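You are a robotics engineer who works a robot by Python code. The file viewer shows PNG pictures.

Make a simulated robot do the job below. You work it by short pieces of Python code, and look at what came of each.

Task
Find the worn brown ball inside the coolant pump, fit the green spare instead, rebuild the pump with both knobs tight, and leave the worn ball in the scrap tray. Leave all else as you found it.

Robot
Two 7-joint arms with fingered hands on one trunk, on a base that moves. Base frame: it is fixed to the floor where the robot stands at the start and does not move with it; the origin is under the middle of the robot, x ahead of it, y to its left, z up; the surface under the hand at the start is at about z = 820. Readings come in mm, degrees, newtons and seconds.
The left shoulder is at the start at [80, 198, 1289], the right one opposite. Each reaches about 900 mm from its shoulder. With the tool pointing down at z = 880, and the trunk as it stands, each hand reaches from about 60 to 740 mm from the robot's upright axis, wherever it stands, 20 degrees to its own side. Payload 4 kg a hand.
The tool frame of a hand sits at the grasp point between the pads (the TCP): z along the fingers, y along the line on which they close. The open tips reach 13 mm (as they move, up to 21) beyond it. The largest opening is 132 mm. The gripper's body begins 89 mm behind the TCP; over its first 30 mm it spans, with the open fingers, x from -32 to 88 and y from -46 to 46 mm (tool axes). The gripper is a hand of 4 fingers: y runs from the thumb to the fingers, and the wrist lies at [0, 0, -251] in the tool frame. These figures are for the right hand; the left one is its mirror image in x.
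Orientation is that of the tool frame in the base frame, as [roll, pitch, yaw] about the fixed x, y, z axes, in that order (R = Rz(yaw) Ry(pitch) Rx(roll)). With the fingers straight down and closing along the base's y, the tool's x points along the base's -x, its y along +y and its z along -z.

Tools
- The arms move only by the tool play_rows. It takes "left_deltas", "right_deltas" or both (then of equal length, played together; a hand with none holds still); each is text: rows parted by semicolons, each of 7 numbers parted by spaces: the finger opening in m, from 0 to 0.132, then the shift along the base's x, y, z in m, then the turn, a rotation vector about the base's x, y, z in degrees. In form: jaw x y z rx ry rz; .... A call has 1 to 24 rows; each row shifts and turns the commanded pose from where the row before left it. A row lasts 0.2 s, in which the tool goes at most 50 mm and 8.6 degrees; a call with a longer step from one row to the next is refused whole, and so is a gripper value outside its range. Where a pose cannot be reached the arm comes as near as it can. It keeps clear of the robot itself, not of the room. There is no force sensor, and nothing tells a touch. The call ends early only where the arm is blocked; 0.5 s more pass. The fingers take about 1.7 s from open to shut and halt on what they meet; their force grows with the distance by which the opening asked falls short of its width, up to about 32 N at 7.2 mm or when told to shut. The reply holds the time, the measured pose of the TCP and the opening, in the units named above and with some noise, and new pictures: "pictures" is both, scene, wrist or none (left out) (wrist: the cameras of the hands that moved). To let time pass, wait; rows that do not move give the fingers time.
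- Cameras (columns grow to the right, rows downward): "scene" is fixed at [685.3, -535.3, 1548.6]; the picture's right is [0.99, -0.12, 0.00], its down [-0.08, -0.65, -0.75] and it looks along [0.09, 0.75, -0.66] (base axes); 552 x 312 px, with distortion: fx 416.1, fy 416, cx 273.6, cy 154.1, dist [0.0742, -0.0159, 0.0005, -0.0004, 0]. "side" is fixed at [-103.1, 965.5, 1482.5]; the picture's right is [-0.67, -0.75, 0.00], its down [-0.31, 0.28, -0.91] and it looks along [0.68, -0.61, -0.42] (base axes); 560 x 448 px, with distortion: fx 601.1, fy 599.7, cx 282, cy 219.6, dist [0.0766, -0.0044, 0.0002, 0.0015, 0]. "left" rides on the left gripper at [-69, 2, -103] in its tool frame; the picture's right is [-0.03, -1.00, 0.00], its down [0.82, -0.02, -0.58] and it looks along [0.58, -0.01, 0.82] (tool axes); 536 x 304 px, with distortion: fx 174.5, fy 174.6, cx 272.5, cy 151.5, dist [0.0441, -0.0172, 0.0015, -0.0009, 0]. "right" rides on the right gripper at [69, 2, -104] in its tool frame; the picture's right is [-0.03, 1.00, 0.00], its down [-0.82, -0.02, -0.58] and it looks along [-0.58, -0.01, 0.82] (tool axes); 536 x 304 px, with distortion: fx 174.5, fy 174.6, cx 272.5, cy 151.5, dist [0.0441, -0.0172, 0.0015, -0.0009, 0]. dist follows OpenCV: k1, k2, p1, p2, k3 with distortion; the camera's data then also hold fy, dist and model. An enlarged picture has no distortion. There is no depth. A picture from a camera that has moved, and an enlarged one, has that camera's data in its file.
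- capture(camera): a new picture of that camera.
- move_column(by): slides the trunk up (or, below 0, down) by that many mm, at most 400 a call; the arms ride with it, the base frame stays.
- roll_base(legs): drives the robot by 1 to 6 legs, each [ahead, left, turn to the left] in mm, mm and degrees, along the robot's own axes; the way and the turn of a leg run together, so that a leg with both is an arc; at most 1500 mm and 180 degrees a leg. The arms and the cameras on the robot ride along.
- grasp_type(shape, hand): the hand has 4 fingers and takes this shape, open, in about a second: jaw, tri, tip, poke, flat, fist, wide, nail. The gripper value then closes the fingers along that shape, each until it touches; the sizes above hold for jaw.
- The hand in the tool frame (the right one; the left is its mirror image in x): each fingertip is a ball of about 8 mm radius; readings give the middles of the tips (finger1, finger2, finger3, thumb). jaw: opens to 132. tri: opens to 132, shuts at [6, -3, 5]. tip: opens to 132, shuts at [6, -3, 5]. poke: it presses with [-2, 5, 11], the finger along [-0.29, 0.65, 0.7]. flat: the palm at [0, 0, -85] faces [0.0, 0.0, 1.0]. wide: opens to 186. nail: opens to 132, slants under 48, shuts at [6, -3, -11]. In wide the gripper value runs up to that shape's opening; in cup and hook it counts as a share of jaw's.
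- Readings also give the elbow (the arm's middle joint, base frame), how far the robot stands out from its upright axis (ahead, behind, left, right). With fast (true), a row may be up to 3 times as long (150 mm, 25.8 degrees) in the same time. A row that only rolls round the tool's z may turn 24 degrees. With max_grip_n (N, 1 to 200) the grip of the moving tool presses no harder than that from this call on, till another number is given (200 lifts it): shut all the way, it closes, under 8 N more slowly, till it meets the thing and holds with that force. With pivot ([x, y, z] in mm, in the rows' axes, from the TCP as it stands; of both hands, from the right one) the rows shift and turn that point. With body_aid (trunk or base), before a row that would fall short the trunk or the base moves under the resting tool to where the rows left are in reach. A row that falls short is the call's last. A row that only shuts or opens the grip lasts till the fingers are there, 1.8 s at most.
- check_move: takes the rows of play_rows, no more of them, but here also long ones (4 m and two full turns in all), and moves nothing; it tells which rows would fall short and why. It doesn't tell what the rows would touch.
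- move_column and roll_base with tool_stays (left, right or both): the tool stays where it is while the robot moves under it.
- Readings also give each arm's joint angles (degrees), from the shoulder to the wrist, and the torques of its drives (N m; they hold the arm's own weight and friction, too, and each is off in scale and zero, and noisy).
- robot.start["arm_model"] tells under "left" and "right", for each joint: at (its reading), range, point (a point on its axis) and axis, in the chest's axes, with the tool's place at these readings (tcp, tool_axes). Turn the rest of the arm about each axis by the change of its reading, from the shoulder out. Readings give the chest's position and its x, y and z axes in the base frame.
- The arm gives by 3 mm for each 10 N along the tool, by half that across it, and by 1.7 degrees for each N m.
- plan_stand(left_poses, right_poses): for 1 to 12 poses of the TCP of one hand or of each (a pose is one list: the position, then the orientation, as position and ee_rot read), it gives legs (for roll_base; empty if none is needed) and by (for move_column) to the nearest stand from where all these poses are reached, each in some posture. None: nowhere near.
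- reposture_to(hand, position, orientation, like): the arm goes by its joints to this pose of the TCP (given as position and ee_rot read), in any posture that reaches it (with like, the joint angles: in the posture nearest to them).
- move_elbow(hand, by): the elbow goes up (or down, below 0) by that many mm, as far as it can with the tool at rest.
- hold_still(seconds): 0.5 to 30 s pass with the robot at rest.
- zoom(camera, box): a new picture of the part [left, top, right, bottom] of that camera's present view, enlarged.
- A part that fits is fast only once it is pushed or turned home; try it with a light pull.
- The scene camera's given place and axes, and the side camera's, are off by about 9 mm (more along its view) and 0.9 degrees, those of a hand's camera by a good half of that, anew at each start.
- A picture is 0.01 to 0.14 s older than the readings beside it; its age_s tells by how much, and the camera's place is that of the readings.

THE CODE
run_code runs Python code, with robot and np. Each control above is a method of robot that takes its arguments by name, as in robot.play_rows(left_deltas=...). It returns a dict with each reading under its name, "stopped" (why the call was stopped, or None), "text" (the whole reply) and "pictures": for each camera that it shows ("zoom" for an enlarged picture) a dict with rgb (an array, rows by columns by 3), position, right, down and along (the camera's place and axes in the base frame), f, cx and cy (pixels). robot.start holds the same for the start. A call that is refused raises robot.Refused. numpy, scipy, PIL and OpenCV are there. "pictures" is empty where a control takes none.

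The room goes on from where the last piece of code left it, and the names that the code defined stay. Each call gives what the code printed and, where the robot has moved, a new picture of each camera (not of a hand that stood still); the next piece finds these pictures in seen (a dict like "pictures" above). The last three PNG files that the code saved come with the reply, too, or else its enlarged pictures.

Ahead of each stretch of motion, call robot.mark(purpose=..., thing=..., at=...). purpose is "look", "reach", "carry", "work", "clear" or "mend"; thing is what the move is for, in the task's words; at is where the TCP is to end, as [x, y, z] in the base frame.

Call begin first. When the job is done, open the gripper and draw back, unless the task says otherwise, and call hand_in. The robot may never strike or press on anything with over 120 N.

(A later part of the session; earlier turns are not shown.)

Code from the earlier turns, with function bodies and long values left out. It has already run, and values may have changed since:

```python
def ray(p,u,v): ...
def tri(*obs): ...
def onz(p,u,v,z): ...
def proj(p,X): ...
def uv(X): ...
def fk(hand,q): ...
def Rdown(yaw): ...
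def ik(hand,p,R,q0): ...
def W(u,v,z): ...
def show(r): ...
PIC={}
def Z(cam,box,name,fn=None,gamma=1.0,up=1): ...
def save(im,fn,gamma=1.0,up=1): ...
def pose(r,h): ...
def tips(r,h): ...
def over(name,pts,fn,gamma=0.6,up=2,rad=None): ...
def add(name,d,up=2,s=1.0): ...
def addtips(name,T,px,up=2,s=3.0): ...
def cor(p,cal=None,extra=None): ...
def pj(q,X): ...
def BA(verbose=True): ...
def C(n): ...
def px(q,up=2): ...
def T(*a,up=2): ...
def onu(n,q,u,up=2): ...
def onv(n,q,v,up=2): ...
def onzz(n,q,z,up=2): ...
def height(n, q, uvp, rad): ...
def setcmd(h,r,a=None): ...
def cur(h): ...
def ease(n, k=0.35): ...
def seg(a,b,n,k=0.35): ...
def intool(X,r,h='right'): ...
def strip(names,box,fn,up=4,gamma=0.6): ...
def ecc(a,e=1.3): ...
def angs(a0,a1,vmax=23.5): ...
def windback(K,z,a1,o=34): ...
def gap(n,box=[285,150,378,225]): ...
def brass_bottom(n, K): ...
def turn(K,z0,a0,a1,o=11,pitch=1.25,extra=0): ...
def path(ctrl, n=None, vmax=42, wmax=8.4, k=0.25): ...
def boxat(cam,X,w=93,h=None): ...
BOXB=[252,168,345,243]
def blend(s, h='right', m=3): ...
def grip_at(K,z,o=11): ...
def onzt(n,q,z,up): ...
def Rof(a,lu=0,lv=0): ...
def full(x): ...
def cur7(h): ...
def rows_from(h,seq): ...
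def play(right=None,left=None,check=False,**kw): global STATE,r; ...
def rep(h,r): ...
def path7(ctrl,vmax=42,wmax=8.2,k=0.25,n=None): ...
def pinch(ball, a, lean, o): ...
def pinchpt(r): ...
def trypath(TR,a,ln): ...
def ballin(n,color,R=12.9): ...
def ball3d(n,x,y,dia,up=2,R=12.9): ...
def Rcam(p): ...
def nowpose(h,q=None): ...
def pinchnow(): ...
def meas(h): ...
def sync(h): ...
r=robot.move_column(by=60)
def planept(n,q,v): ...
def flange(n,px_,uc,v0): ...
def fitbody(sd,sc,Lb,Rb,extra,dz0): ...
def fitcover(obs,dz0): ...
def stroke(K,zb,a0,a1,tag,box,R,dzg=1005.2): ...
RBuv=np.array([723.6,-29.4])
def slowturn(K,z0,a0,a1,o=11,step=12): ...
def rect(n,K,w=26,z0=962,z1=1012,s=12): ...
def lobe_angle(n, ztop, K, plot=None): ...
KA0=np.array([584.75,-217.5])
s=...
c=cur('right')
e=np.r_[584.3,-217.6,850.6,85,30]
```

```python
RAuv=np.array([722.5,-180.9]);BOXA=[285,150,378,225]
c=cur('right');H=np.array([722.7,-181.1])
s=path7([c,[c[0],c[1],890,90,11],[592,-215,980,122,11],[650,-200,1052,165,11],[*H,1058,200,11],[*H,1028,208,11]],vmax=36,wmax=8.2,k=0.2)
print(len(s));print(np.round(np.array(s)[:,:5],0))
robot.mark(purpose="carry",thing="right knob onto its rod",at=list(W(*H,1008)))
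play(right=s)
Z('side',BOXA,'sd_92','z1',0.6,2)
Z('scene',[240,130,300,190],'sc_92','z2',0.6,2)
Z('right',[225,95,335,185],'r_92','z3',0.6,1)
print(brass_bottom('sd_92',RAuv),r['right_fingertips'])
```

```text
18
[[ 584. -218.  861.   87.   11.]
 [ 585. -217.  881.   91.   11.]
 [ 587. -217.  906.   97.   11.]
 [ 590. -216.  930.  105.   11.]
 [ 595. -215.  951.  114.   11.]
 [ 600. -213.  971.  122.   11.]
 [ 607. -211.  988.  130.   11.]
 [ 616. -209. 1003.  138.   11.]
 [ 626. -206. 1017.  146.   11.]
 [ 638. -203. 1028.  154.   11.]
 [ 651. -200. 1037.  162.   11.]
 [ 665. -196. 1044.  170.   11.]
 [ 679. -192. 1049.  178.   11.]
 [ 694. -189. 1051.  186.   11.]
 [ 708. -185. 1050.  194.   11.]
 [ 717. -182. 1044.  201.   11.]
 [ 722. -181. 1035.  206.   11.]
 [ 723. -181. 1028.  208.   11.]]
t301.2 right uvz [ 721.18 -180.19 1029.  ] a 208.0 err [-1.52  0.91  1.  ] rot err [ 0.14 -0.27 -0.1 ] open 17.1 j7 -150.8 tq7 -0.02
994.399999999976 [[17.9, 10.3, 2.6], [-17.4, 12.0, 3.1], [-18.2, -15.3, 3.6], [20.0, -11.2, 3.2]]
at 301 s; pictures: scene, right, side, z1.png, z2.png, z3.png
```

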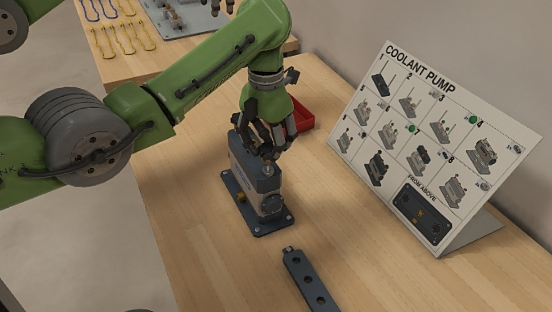

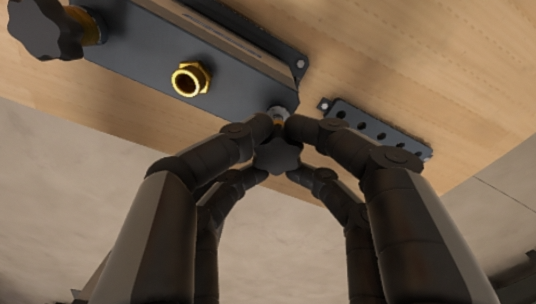

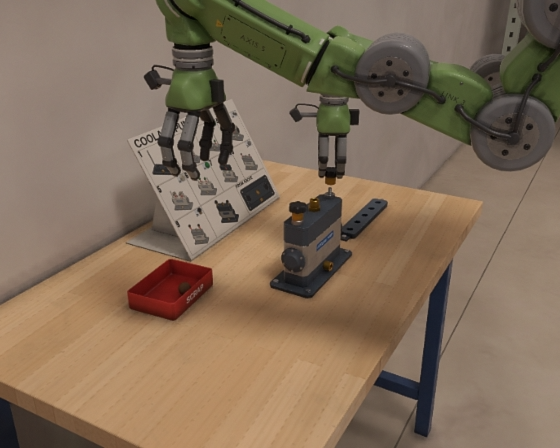

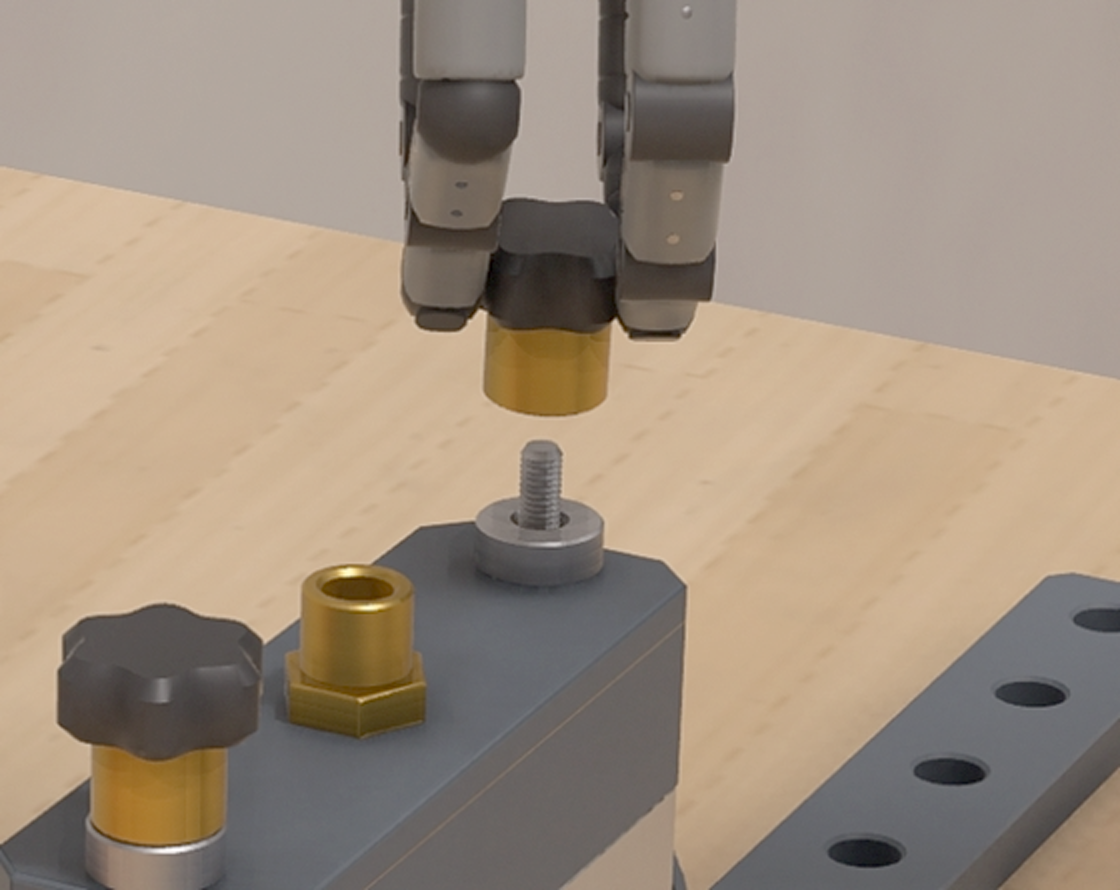

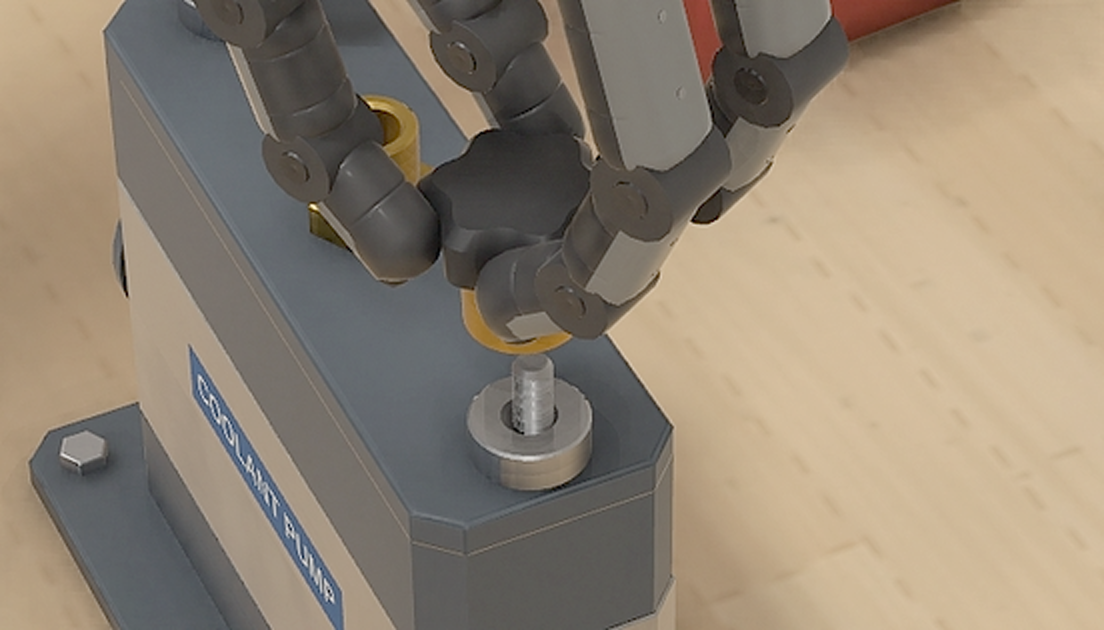

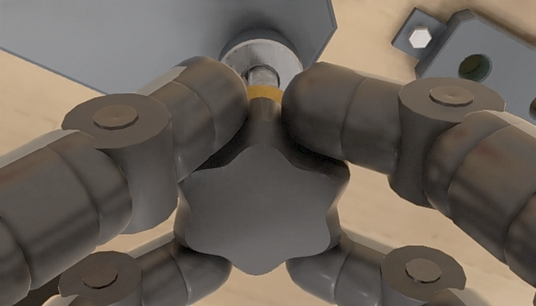

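```python
c=cur('right')
p=c[:2]+np.array([1.0,-1.0])
s=[np.r_[p,1025.5,208,11],np.r_[p,1021,208,11],np.r_[p,1016,208,11],np.r_[p,1012.5,208,11]]
play(right=s)
Z('side',BOXA,'sd_93','z1',0.6,2)
Z('right',[225,95,335,185],'r_93','z3',0.6,1)
print(brass_bottom('sd_93',RAuv),r['right_fingertips'])
```

```text
t302.4 right uvz [ 723.78 -181.52 1012.7 ] a 208.0 err [0.08 0.58 0.2 ] rot err [ 0.05 -0.09 -0.2 ] open 16.8 j7 -149.3 tq7 0.03
985.0499999999845 [[17.9, 10.3, 2.6], [-17.4, 12.0, 3.1], [-18.2, -15.3, 3.6], [20.0, -11.2, 3.2]]
at 302 s; pictures: scene, right, side, z1.png, z3.png
```

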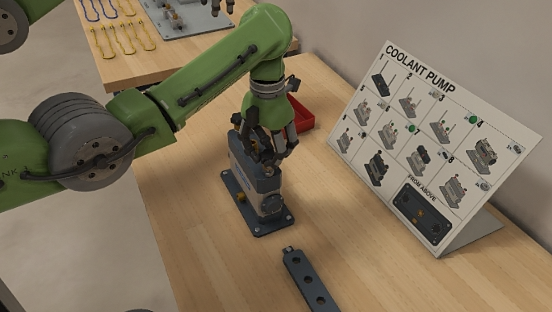

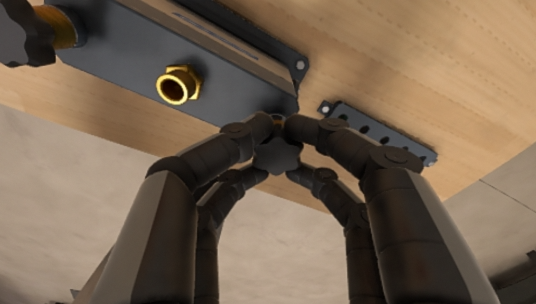

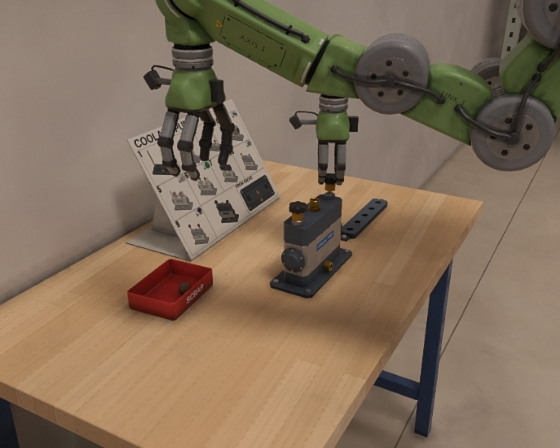

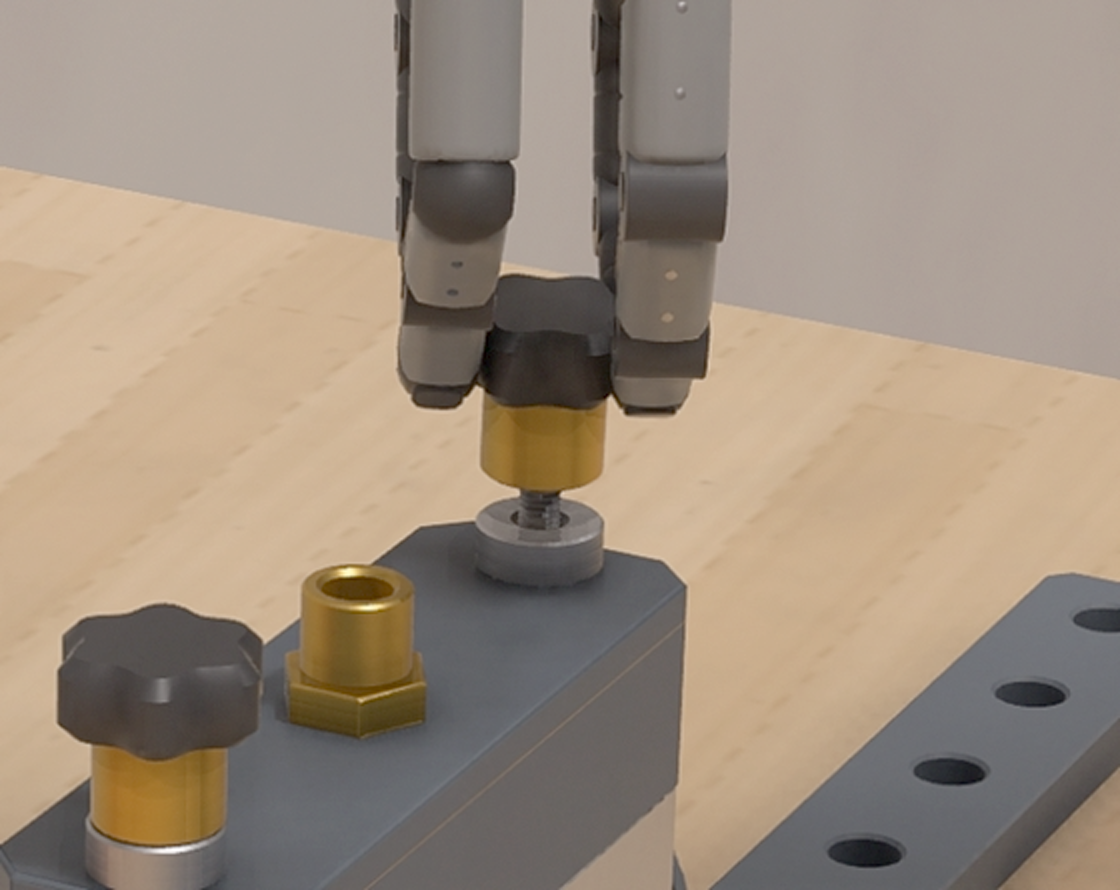

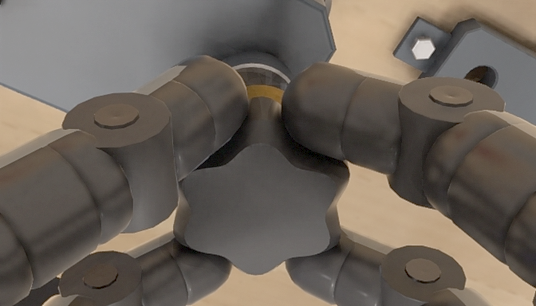

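```python
robot.mark(purpose="work",thing="right knob: screw on",at=list(W(722.6,-181.0,1005.5)))
KA=np.array([722.6,-181.1])
c=cur('right')
s=[np.r_[c[:2],1009.3,208,11],np.r_[KA+ecc(208),1006.8,208,11]]+turn(KA,1006.6,208,-92)
play(right=s)
Z('side',BOXA,'sd_94','z1',0.7,2)
print(brass_bottom('sd_94',RAuv))
Z('right',[225,95,335,185],'r_94','z2',0.7,1)
print(r['right_fingertips'])
for n in ['sd_top0','sd_1','sd_2','sd_3','sd_4','sd_5','sd_6','sd_7','sd_8','sd_9','sd_10','sd_11','sd_12','sd_13']:
    try: print(n,round(PIC[n]['state']['time'],1),round(brass_bottom(n,RAuv),2))
    except Exception as e: print(n,e)
```

```text
t306.1 right uvz [ 724.06 -181.62 1007.3 ] a -92.0 err [ 0.29 -1.07  1.74] rot err [ 0.   0.  -0.5] open 16.8 j7 126.2 tq7 0.04
979.1999999999898
[[17.7, 10.0, 2.4], [-17.4, 12.0, 3.1], [-18.5, -13.8, 2.6], [19.9, -9.4, 3.4]]
sd_top0 4.1 975.5
sd_1 8.9 975.35
sd_2 11.9 975.4
sd_3 13.8 975.5
sd_4 15.9 975.55
sd_5 19.4 975.6
sd_6 23.1 975.6
sd_7 25.4 975.65
sd_8 27.3 975.95
sd_9 29.1 976.6
sd_10 37.6 977.65
sd_11 46.2 978.75
sd_12 54.9 979.8
sd_13 64.1 983.55
at 306 s; pictures: scene, right, side, z1.png, z2.png
```

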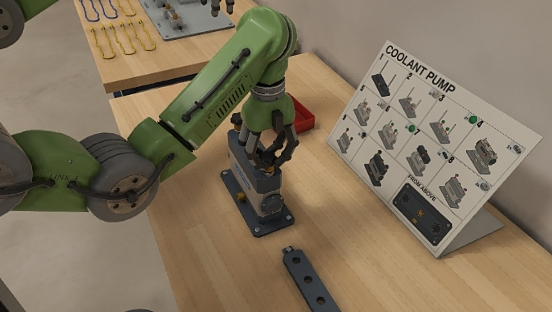

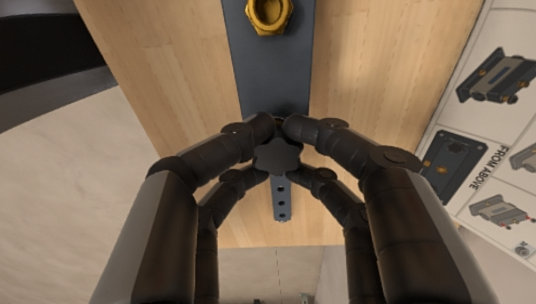

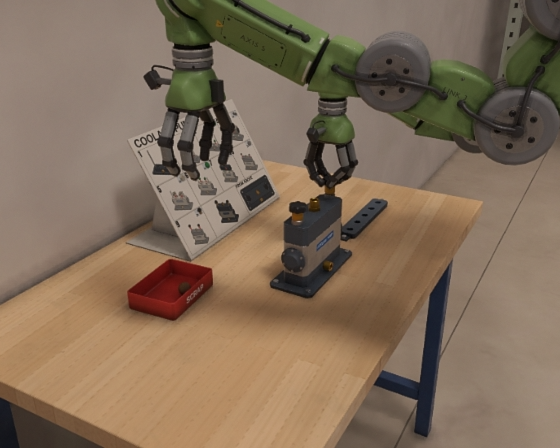

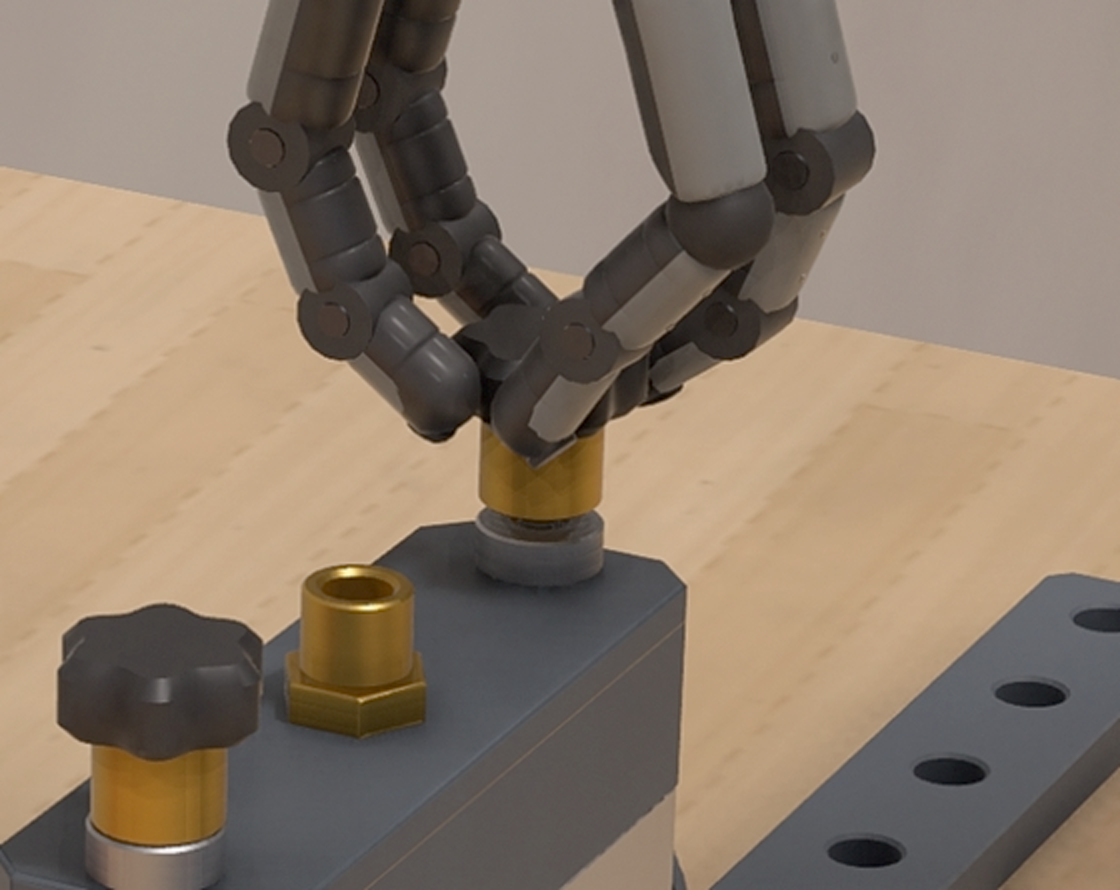

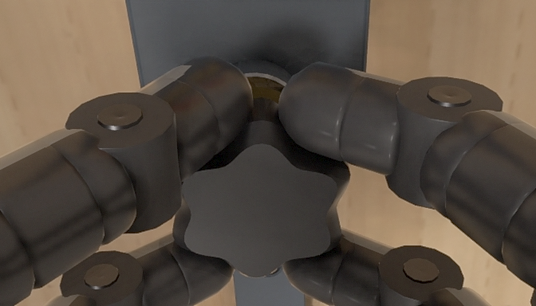

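```python
zb=stroke(KA,979.2,208,-92,'95',BOXA,RAuv,dzg=1005.0)
if 977.8<zb<978.6 and r['right_opening']>13:
    zb=stroke(KA,zb,208,-92,'96',BOXA,RAuv,dzg=1005.0)
```

```text
t310.2 right uvz [ 723.18 -181.42 1009.9 ] a 208.0 err [-0.48  0.43  1.3 ] rot err [ 0.04  0.13 -0.1 ] open 26.3 j7 -147.0 tq7 0.06
t311.3 right uvz [ 723.24 -181.54 1005.8 ] a 208.0 err [-0.42  0.3  -2.8 ] rot err [ 0.26  0.36 -0.1 ] open 17.1 j7 -146.5 tq7 0.05
[[17.9, 12.5, 3.1], [-17.6, 13.9, 3.9], [-17.3, -15.7, 3.9], [19.1, -12.4, 4.0]]
t314.5 right uvz [ 723.32 -180.41 1004.6 ] a -92.0 err [-0.46  0.14 -2.96] rot err [-0.29  0.21 -0.1 ] open 16.4 j7 124.2 tq7 0.01
brass 978.0999999999908
[[18.4, 10.4, 3.6], [-17.6, 13.2, 2.4], [-17.6, -13.8, 3.8], [19.8, -10.5, 2.4]] [-0.57, 14.14, 13.28, 8.28, 0.14, 0.1, 0.01]
t318.6 right uvz [ 724.31 -181.81 1007.7 ] a 208.0 err [0.65 0.03 0.2 ] rot err [-0.09  0.18 -0.1 ] open 26.4 j7 -147.3 tq7 0.05
t320.2 right uvz [ 724.2  -181.24 1005.2 ] a 208.0 err [ 0.11  0.78 -2.32] rot err [-0.18  0.35 -0.4 ] open 16.9 j7 -147.0 tq7 0.06
[[17.8, 11.1, 2.6], [-18.9, 13.8, 4.2], [-17.7, -16.1, 3.2], [19.3, -11.7, 3.9]]
t323.5 right uvz [ 724.24 -180.2  1004.  ] a -92.0 err [ 0.46  0.35 -2.46] rot err [-0.19  0.21 -0.3 ] open 16.3 j7 124.4 tq7 0.05
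brass 977.0499999999918
[[18.5, 10.7, 2.7], [-18.0, 12.8, 4.0], [-17.9, -14.9, 3.1], [19.3, -10.6, 3.1]] [0.26, 13.54, 13.61, 7.81, -0.54, -0.31, 0.05]
at 323 s; pictures: scene, side, z1.png, z2.png
```

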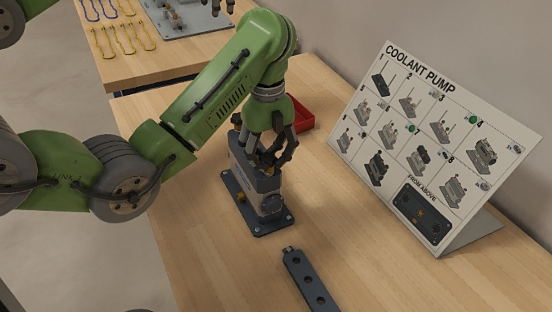

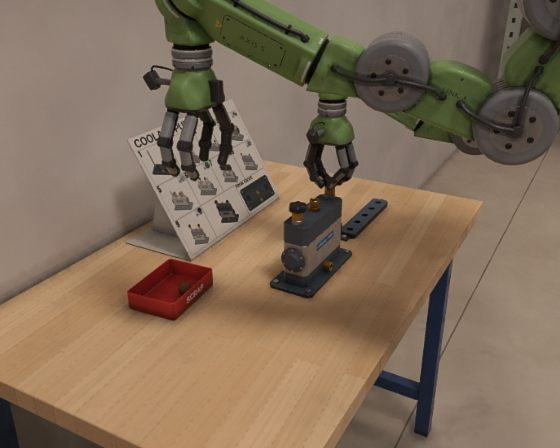

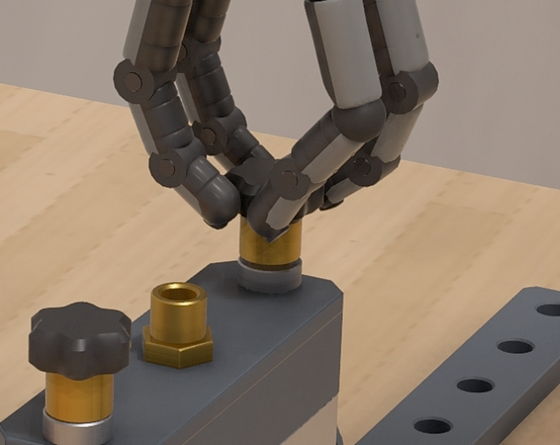

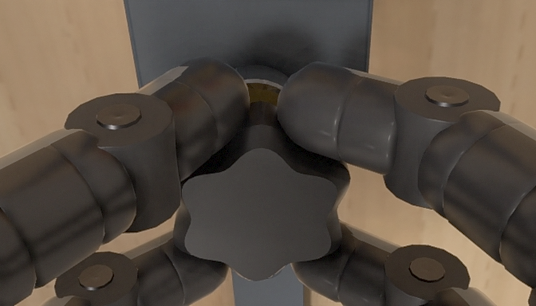

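```python
zb=stroke(KA,zb,208,-92,'97',BOXA,RAuv,dzg=1005.0)
if 975.8<zb<976.4 and r['right_opening']>13:
    zb=stroke(KA,zb,208,-22,'98',BOXA,RAuv,dzg=1005.0)
    save(lobe_angle('r_98',1007.3,RAuv),'z3',0.45,1)
```

```text
t328.3 right uvz [ 722.58 -181.31 1005.6 ] a 208.0 err [-1.08  0.53 -0.85] rot err [-0.    0.22 -0.  ] open 26.2 j7 -147.3 tq7 0.07
t329.6 right uvz [ 722.49 -181.28 1005.4 ] a 208.0 err [-1.18  0.57 -1.05] rot err [0.04 0.36 0.1 ] open 16.2 j7 -147.3 tq7 0.11
[[18.4, 12.5, 3.6], [-18.3, 13.5, 3.3], [-18.4, -14.6, 3.8], [19.7, -13.1, 3.3]]
t332.8 right uvz [ 723.41 -180.76 1004.4 ] a -92.0 err [-0.37 -0.21 -1.01] rot err [-0.18  0.41 -0.3 ] open 15.5 j7 124.3 tq7 0.09
brass 975.9499999999928
[[18.4, 12.5, 3.6], [-17.4, 11.8, 4.2], [-18.4, -14.6, 3.8], [20.7, -11.9, 4.0]] [-1.09, 15.65, 13.77, 8.64, 0.35, 0.04, 0.09]
t336.9 right uvz [ 724.82 -181.88 1005.7 ] a 208.0 err [ 1.15 -0.04  0.35] rot err [-0.09  0.18 -0.  ] open 26.1 j7 -147.2 tq7 0.06
t338.4 right uvz [ 723.03 -181.26 1004.1 ] a 208.0 err [-0.64  0.59 -1.25] rot err [-0.19  0.35 -0.2 ] open 17.0 j7 -146.9 tq7 0.02
[[18.0, 12.9, 3.1], [-18.6, 12.1, 2.8], [-18.4, -12.7, 3.1], [20.7, -12.1, 3.1]]
t341.1 right uvz [ 722.98 -180.18 1003.6 ] a -22.0 err [ 0.49 -0.38 -0.95] rot err [-0.26 -0.11 -0.  ] open 16.9 j7 62.0 tq7 0.12
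brass 975.1499999999935
[[17.9, 11.7, 3.6], [-18.6, 12.1, 2.8], [-18.4, -12.7, 3.1], [20.7, -12.1, 3.1]] [-1.12, 12.03, 12.34, 7.07, 0.42, 0.51, 0.12]
at 341 s; pictures: scene, right, side, z1.png, z2.png, z3.png
```

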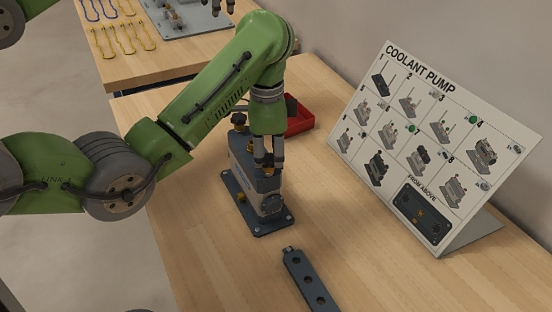

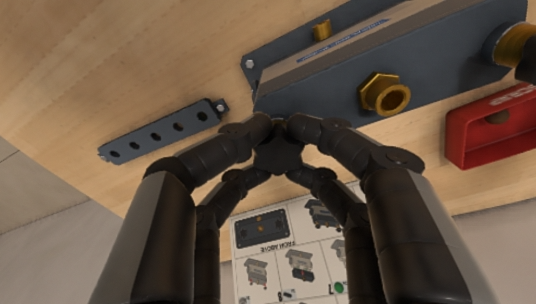

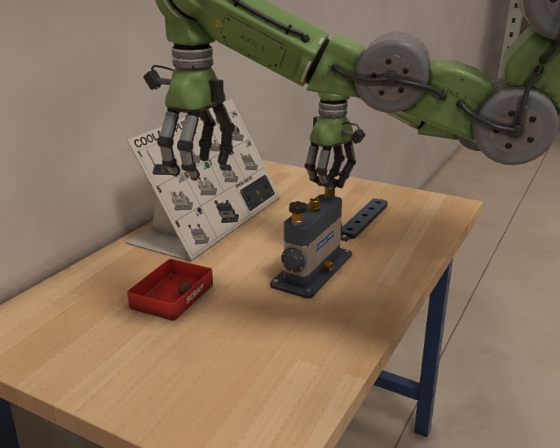

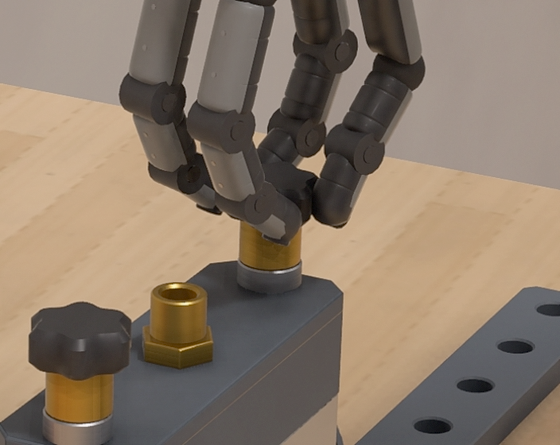

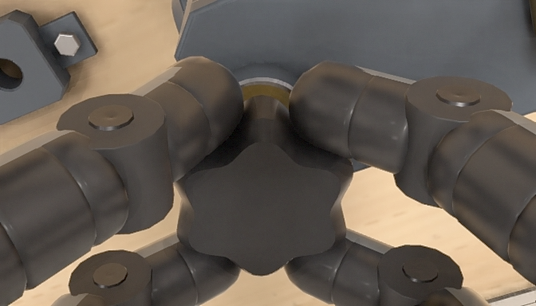

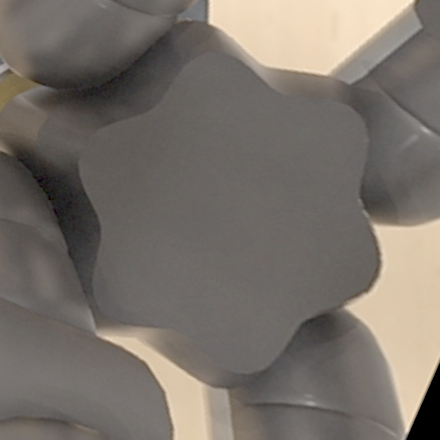

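```python
c=cur('right')
play(right=blend(slowturn(KA,c[2],-22,-72,step=10)))
Z('side',BOXA,'sd_99','z1',0.7,1)
print('brass',brass_bottom('sd_99',RAuv))
Z('right',[225,95,335,185],'r_99','z2',0.45,1)
print(r['right_fingertips'],r['right_joint torques'])
save(np.concatenate([lobe_angle(n,1007.3,RAuv) for n in['r_98','r_99']],1),'z3',0.45,1)
```

```text
t342.7 right uvz [ 723.1  -180.75 1003.5 ] a -72.0 err [-0.42 -0.57 -0.88] rot err [-0.06  0.19  0.7 ] open 16.5 j7 103.7 tq7 0.37
brass 975.2499999999934
[[17.9, 11.7, 3.6], [-18.6, 12.1, 2.8], [-17.5, -12.4, 2.7], [20.7, -12.1, 3.1]] [-1.12, 12.66, 11.38, 6.84, 0.65, 0.94, 0.37]
at 343 s; pictures: scene, right, side, z1.png, z2.png, z3.png
```

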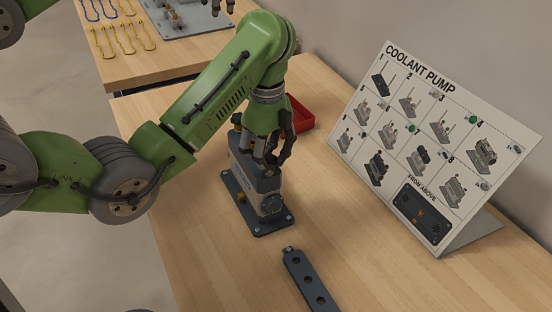

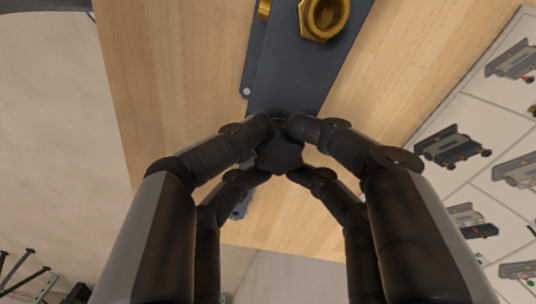

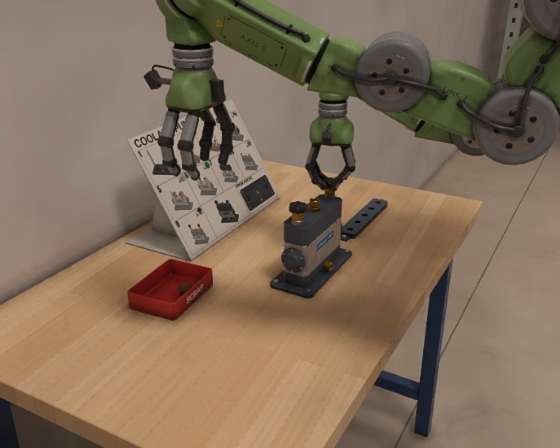

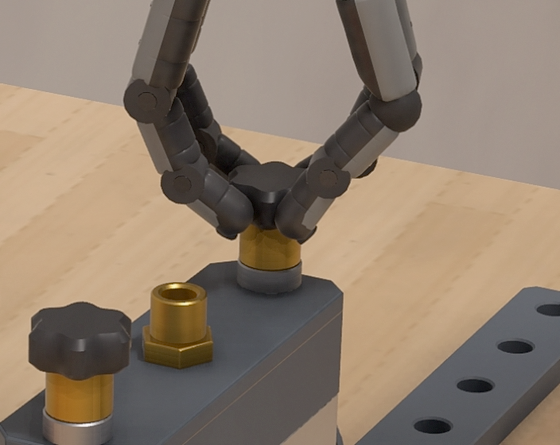

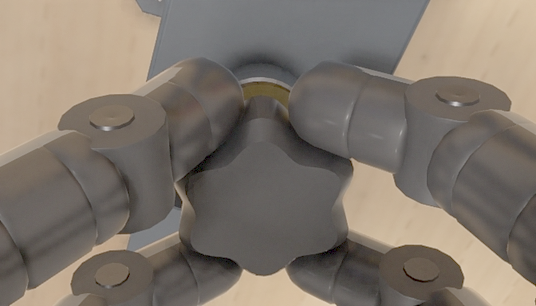

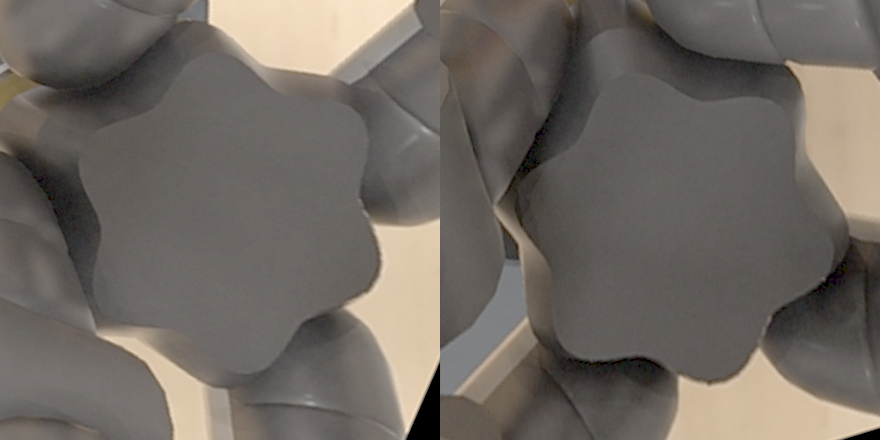

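```python
c=cur('right')
play(right=blend(slowturn(KA,c[2],-72,-90,step=7)))
Z('right',[225,95,335,185],'r_100','z2',0.45,1)
print(r['right_fingertips'],r['right_joint torques'])
save(np.concatenate([lobe_angle(n,1007.3,RAuv) for n in['r_99','r_100']],1),'z3',0.45,1)
```

```text
t343.8 right uvz [ 723.06 -180.85 1003.1 ] a -90.0 err [-0.7  -0.34 -1.22] rot err [-0.3  0.   0.4] open 15.2 j7 121.6 tq7 0.52
[[18.2, 12.3, 4.2], [-17.9, 12.2, 3.6], [-17.9, -11.5, 3.8], [20.7, -12.1, 3.1]] [-1.3, 11.95, 11.92, 6.87, 0.65, 0.92, 0.52]
at 344 s; pictures: scene, right, side, z2.png, z3.png
```

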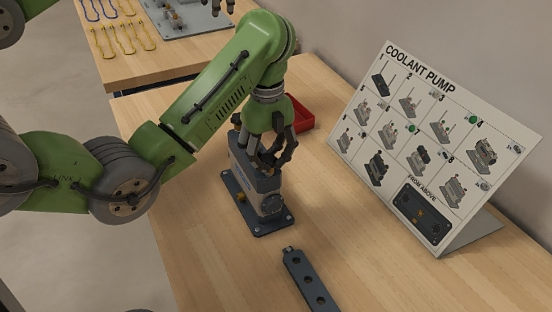

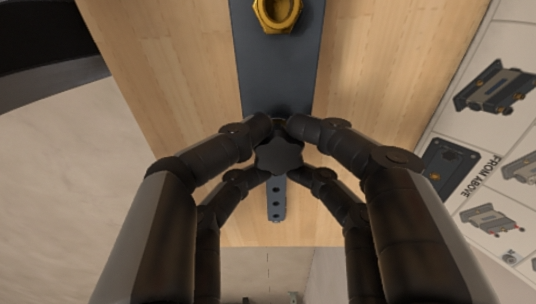

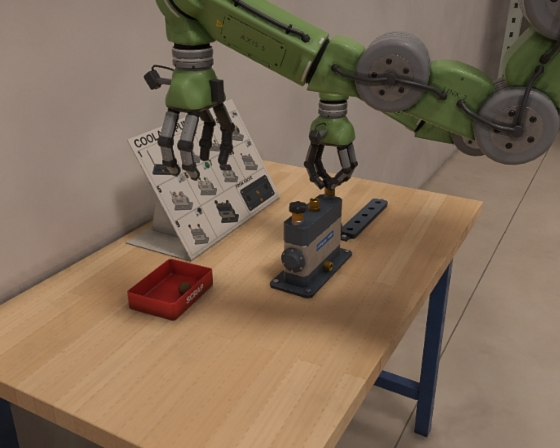

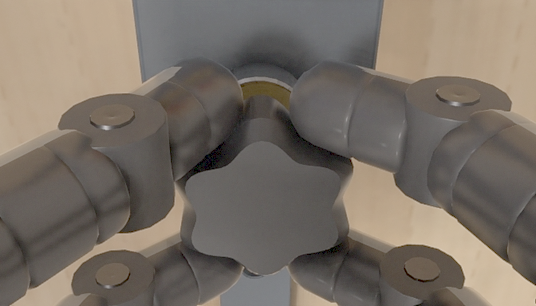

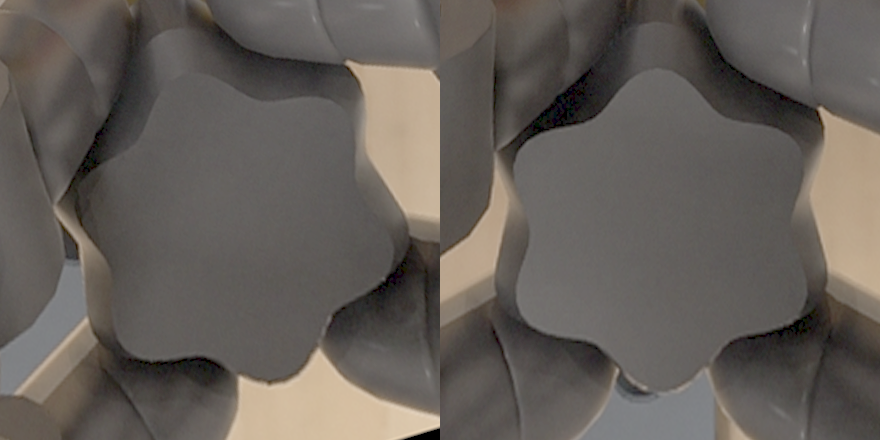

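```python
c=cur('right')
end=np.r_[640,-235,1140,-60,60]
robot.mark(purpose="clear",thing="right knob",at=list(W(*end[:3])))
s=[np.r_[c[:4],42]]+path7([np.r_[c[:4],42],[c[0],c[1],1050,-90,46],[710,-192,1115,-78,55],end],vmax=40,k=0.25)
print(len(s))
play(right=s)
Z('side',[262,172,360,250],'sd_end',None)
Z('scene',[205,110,305,183],'sc_end',None)
save(np.concatenate([PIC['sd_top0']['rgb'],PIC['sd_end']['rgb']],1),'z1',0.7,2)
save(np.concatenate([PIC['sc_top0']['rgb'],PIC['sc_end']['rgb']],1),'z2',0.7,2)
print(brass_bottom('sd_end',RAuv),brass_bottom('sd_end',RBuv),brass_bottom('sd_top0',RAuv),brass_bottom('sd_top0',RBuv))
print([k for k in PIC if not k.startswith(('sd_','r_'))])
```

```text
7
t346.7 right uvz [ 687.07 -204.37 1117.8 ] a -60.0 err [ 47.07  30.63 -22.2 ] rot err [ -0.14  -0.17 -13.  ] open 55.8 j7 103.1 tq7 -0.04
975.2999999999934 975.0499999999936 975.4999999999932 975.1999999999935
['sc_top0', 'sc_bot0', 'l_0', 'sc_tip0', 'S2', 'S4', 'R1', 'R2', 'tmp', 'sc_2', 'sc_15', 'sc_16', 'sc_top1', 'sc_31', 'sc_32', 'sc_33', 'sc_34', 'sc_41', 'sc_41b', 'l_42', 'sc_42', 'l_43', 'sc_43', 'l_44', 'l_45', 'l_46', 'T1', 'T2', 'l_47', 'sc_47', 'l_48', 'l_49', 'l_50', 'l_51', 'sc_51', 'l_53', 'sc_54', 'sc_55', 'sc_56', 'sc_57', 'sc_58', 'sc_61', 'sc_64', 'sc_kn', 'sc_67', 'sc_83', 'sc_84', 'sc_92', 'sc_end']
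at 347 s; pictures: scene, right, side
```

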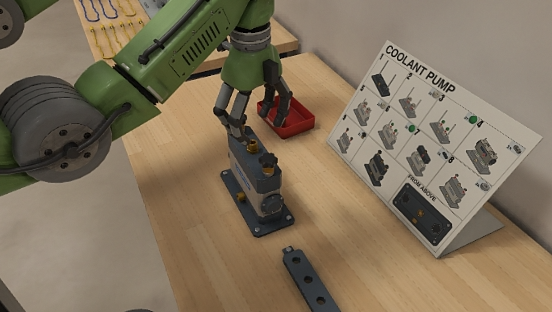

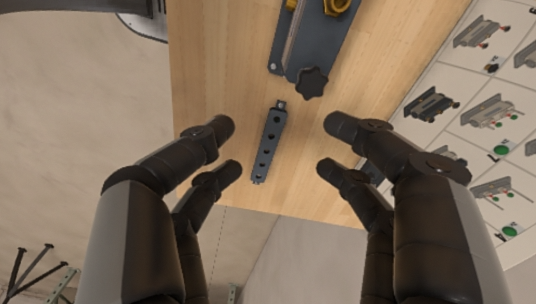

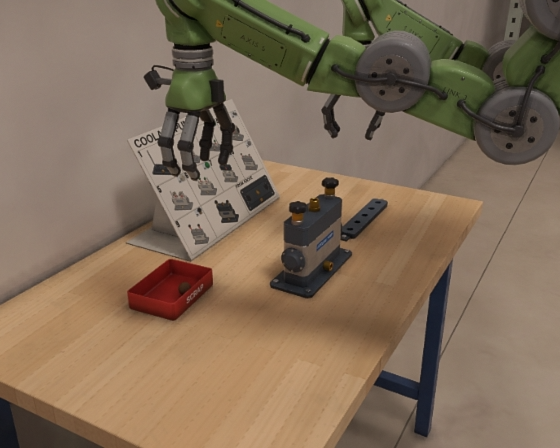

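```python
print(r['stopped']);print(r['text'][:1800])
save(np.concatenate([PIC['sd_top0']['rgb'],PIC['sd_end']['rgb']],1),'z1',0.7,1)
save(np.concatenate([PIC['sc_top0']['rgb'],PIC['sc_end']['rgb']],1),'z2',0.7,1)
Z('side',[115,240,235,336],'sd_tray','z3',0.8,1)
```

```text
None
time: 346.7
left_position: [665.0, 456.3, 1162.0]
left_ee_rot: [-179.9, 0.0, -161.1]
left_opening: 59.2
left_shape: tri
left_fingertips: [[-18.3, 36.7, 4.3], [17.7, 36.0, 5.3], [17.8, -36.6, 5.6], [-17.6, -38.7, 5.4]]
left_joint angles: [14.4, 13.3, 84.1, 17.2, 116.3, 152.4, -168.9]
left_joint torques: [0.59, 13.45, 12.3, 5.76, 0.07, -0.05, -0.15]
left_elbow: [419.9, 295.5, 1319.1]
right_position: [716.0, 34.2, 1117.8]
right_ee_rot: [179.9, 0.2, 126.0]
right_opening: 55.8
right_shape: jaw
right_fingertips: [[18.3, 36.2, 4.5], [-17.7, 36.6, 5.4], [-17.9, -34.9, 5.0], [18.6, -35.6, 4.9]]
right_joint angles: [-14.8, -20.5, 94.4, 44.7, 104.5, 165.0, 103.1]
right_joint torques: [-0.28, 8.45, 12.32, 5.85, -0.1, 0.07, -0.04]
right_elbow: [480.4, -128.6, 1256.1]
right hand out of reach, approached as far as the arm can: row 5 (row 5: joint 3, 6 at its end (1 is at the shoulder); short by 4.0 mm and 1.0 degrees)
right joints allow a turn about the tool's z of: [60.0, -270.0]
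trunk travel left (down, up): [-835.0, 5.0]
robot x, y, heading: [244.7, -34.2, 19.5]
stands out: [656.0, 275.0, 390.0, 280.0]
chest position: [246.3, -30.2, 1424.7]
chest axes: [[0.9423, 0.3346, -0.0025], [-0.3346, 0.9424, -0.0006], [0.0021, 0.0014, 1.0]]
at 347 s; pictures: z1.png, z2.png, z3.png
```

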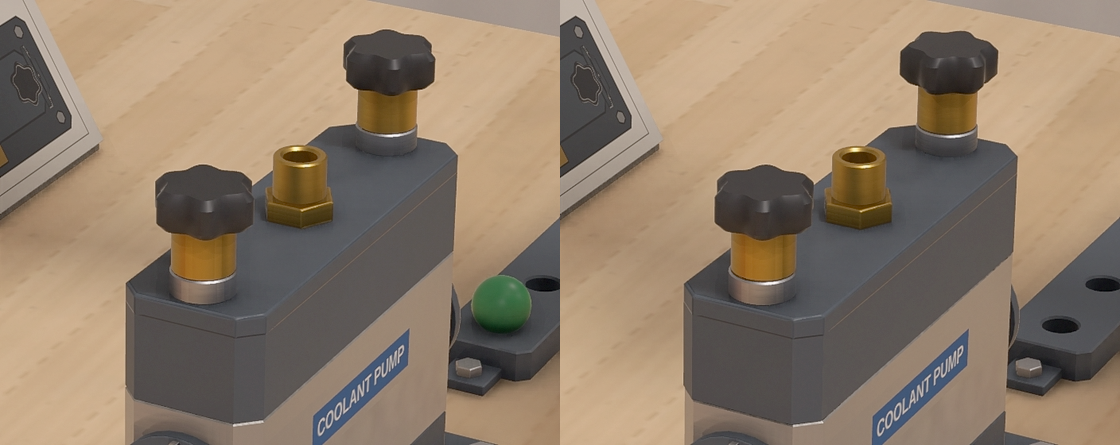

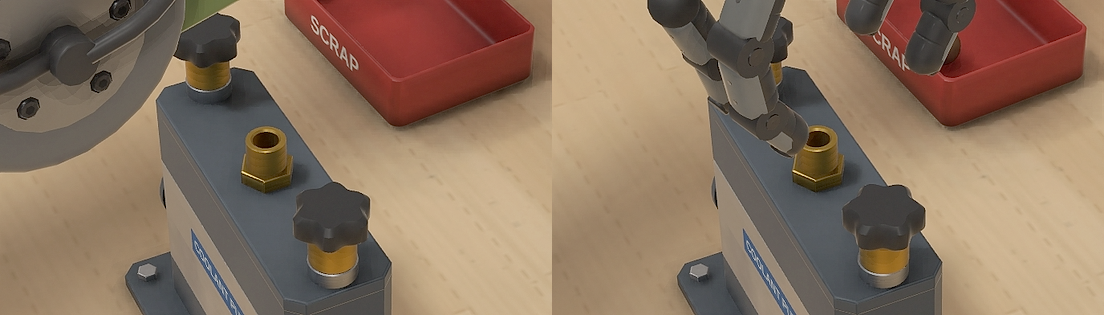

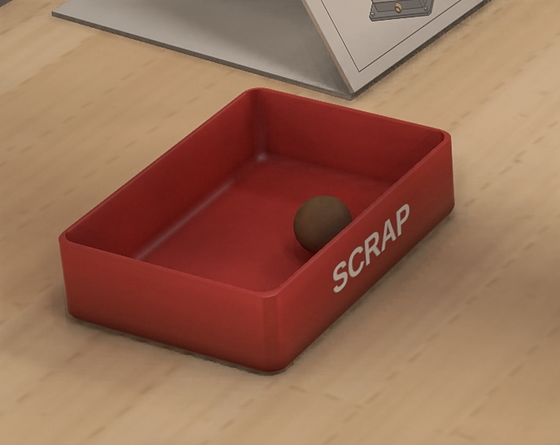

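```python
p0=PIC['sd_bot0']
Z('side',[262,225,362,305],'sd_botend')
save(np.concatenate([p0['rgb'],PIC['sd_botend']['rgb'][:p0['rgb'].shape[0]]],1),'z1',0.7,1)
a=robot.start['pictures']['side']['rgb'];b=robot.capture(camera='side')['pictures']['side']['rgb']
save(np.concatenate([a,b],1),'z2',0.8,1)
a=robot.start['pictures']['scene']['rgb'];b=robot.capture(camera='scene')['pictures']['scene']['rgb']
save(np.concatenate([a,b],1),'z3',0.8,1)
```

```text
at 347 s; pictures: z1.png, z2.png, z3.png
```

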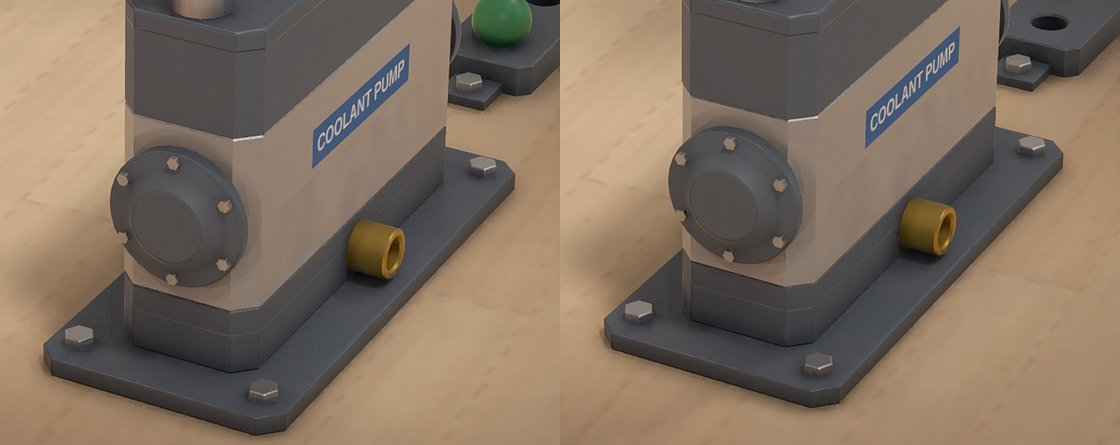

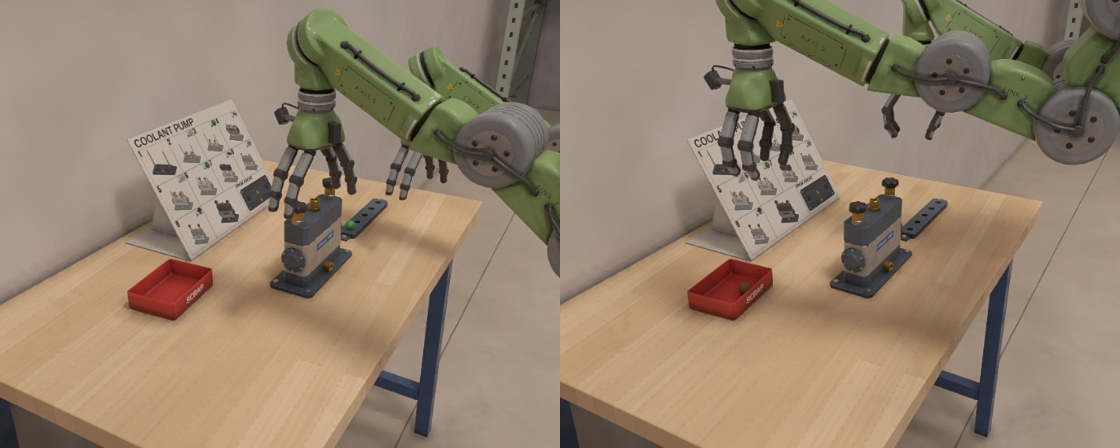

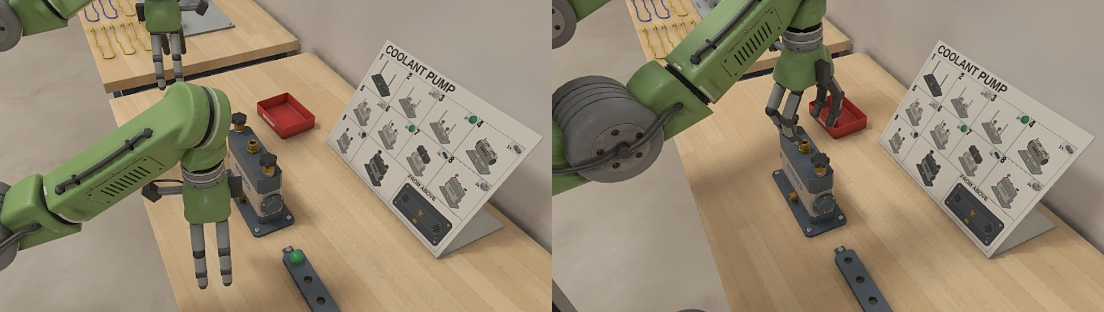

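Request:
hand_in()

```text
Handed in.
```

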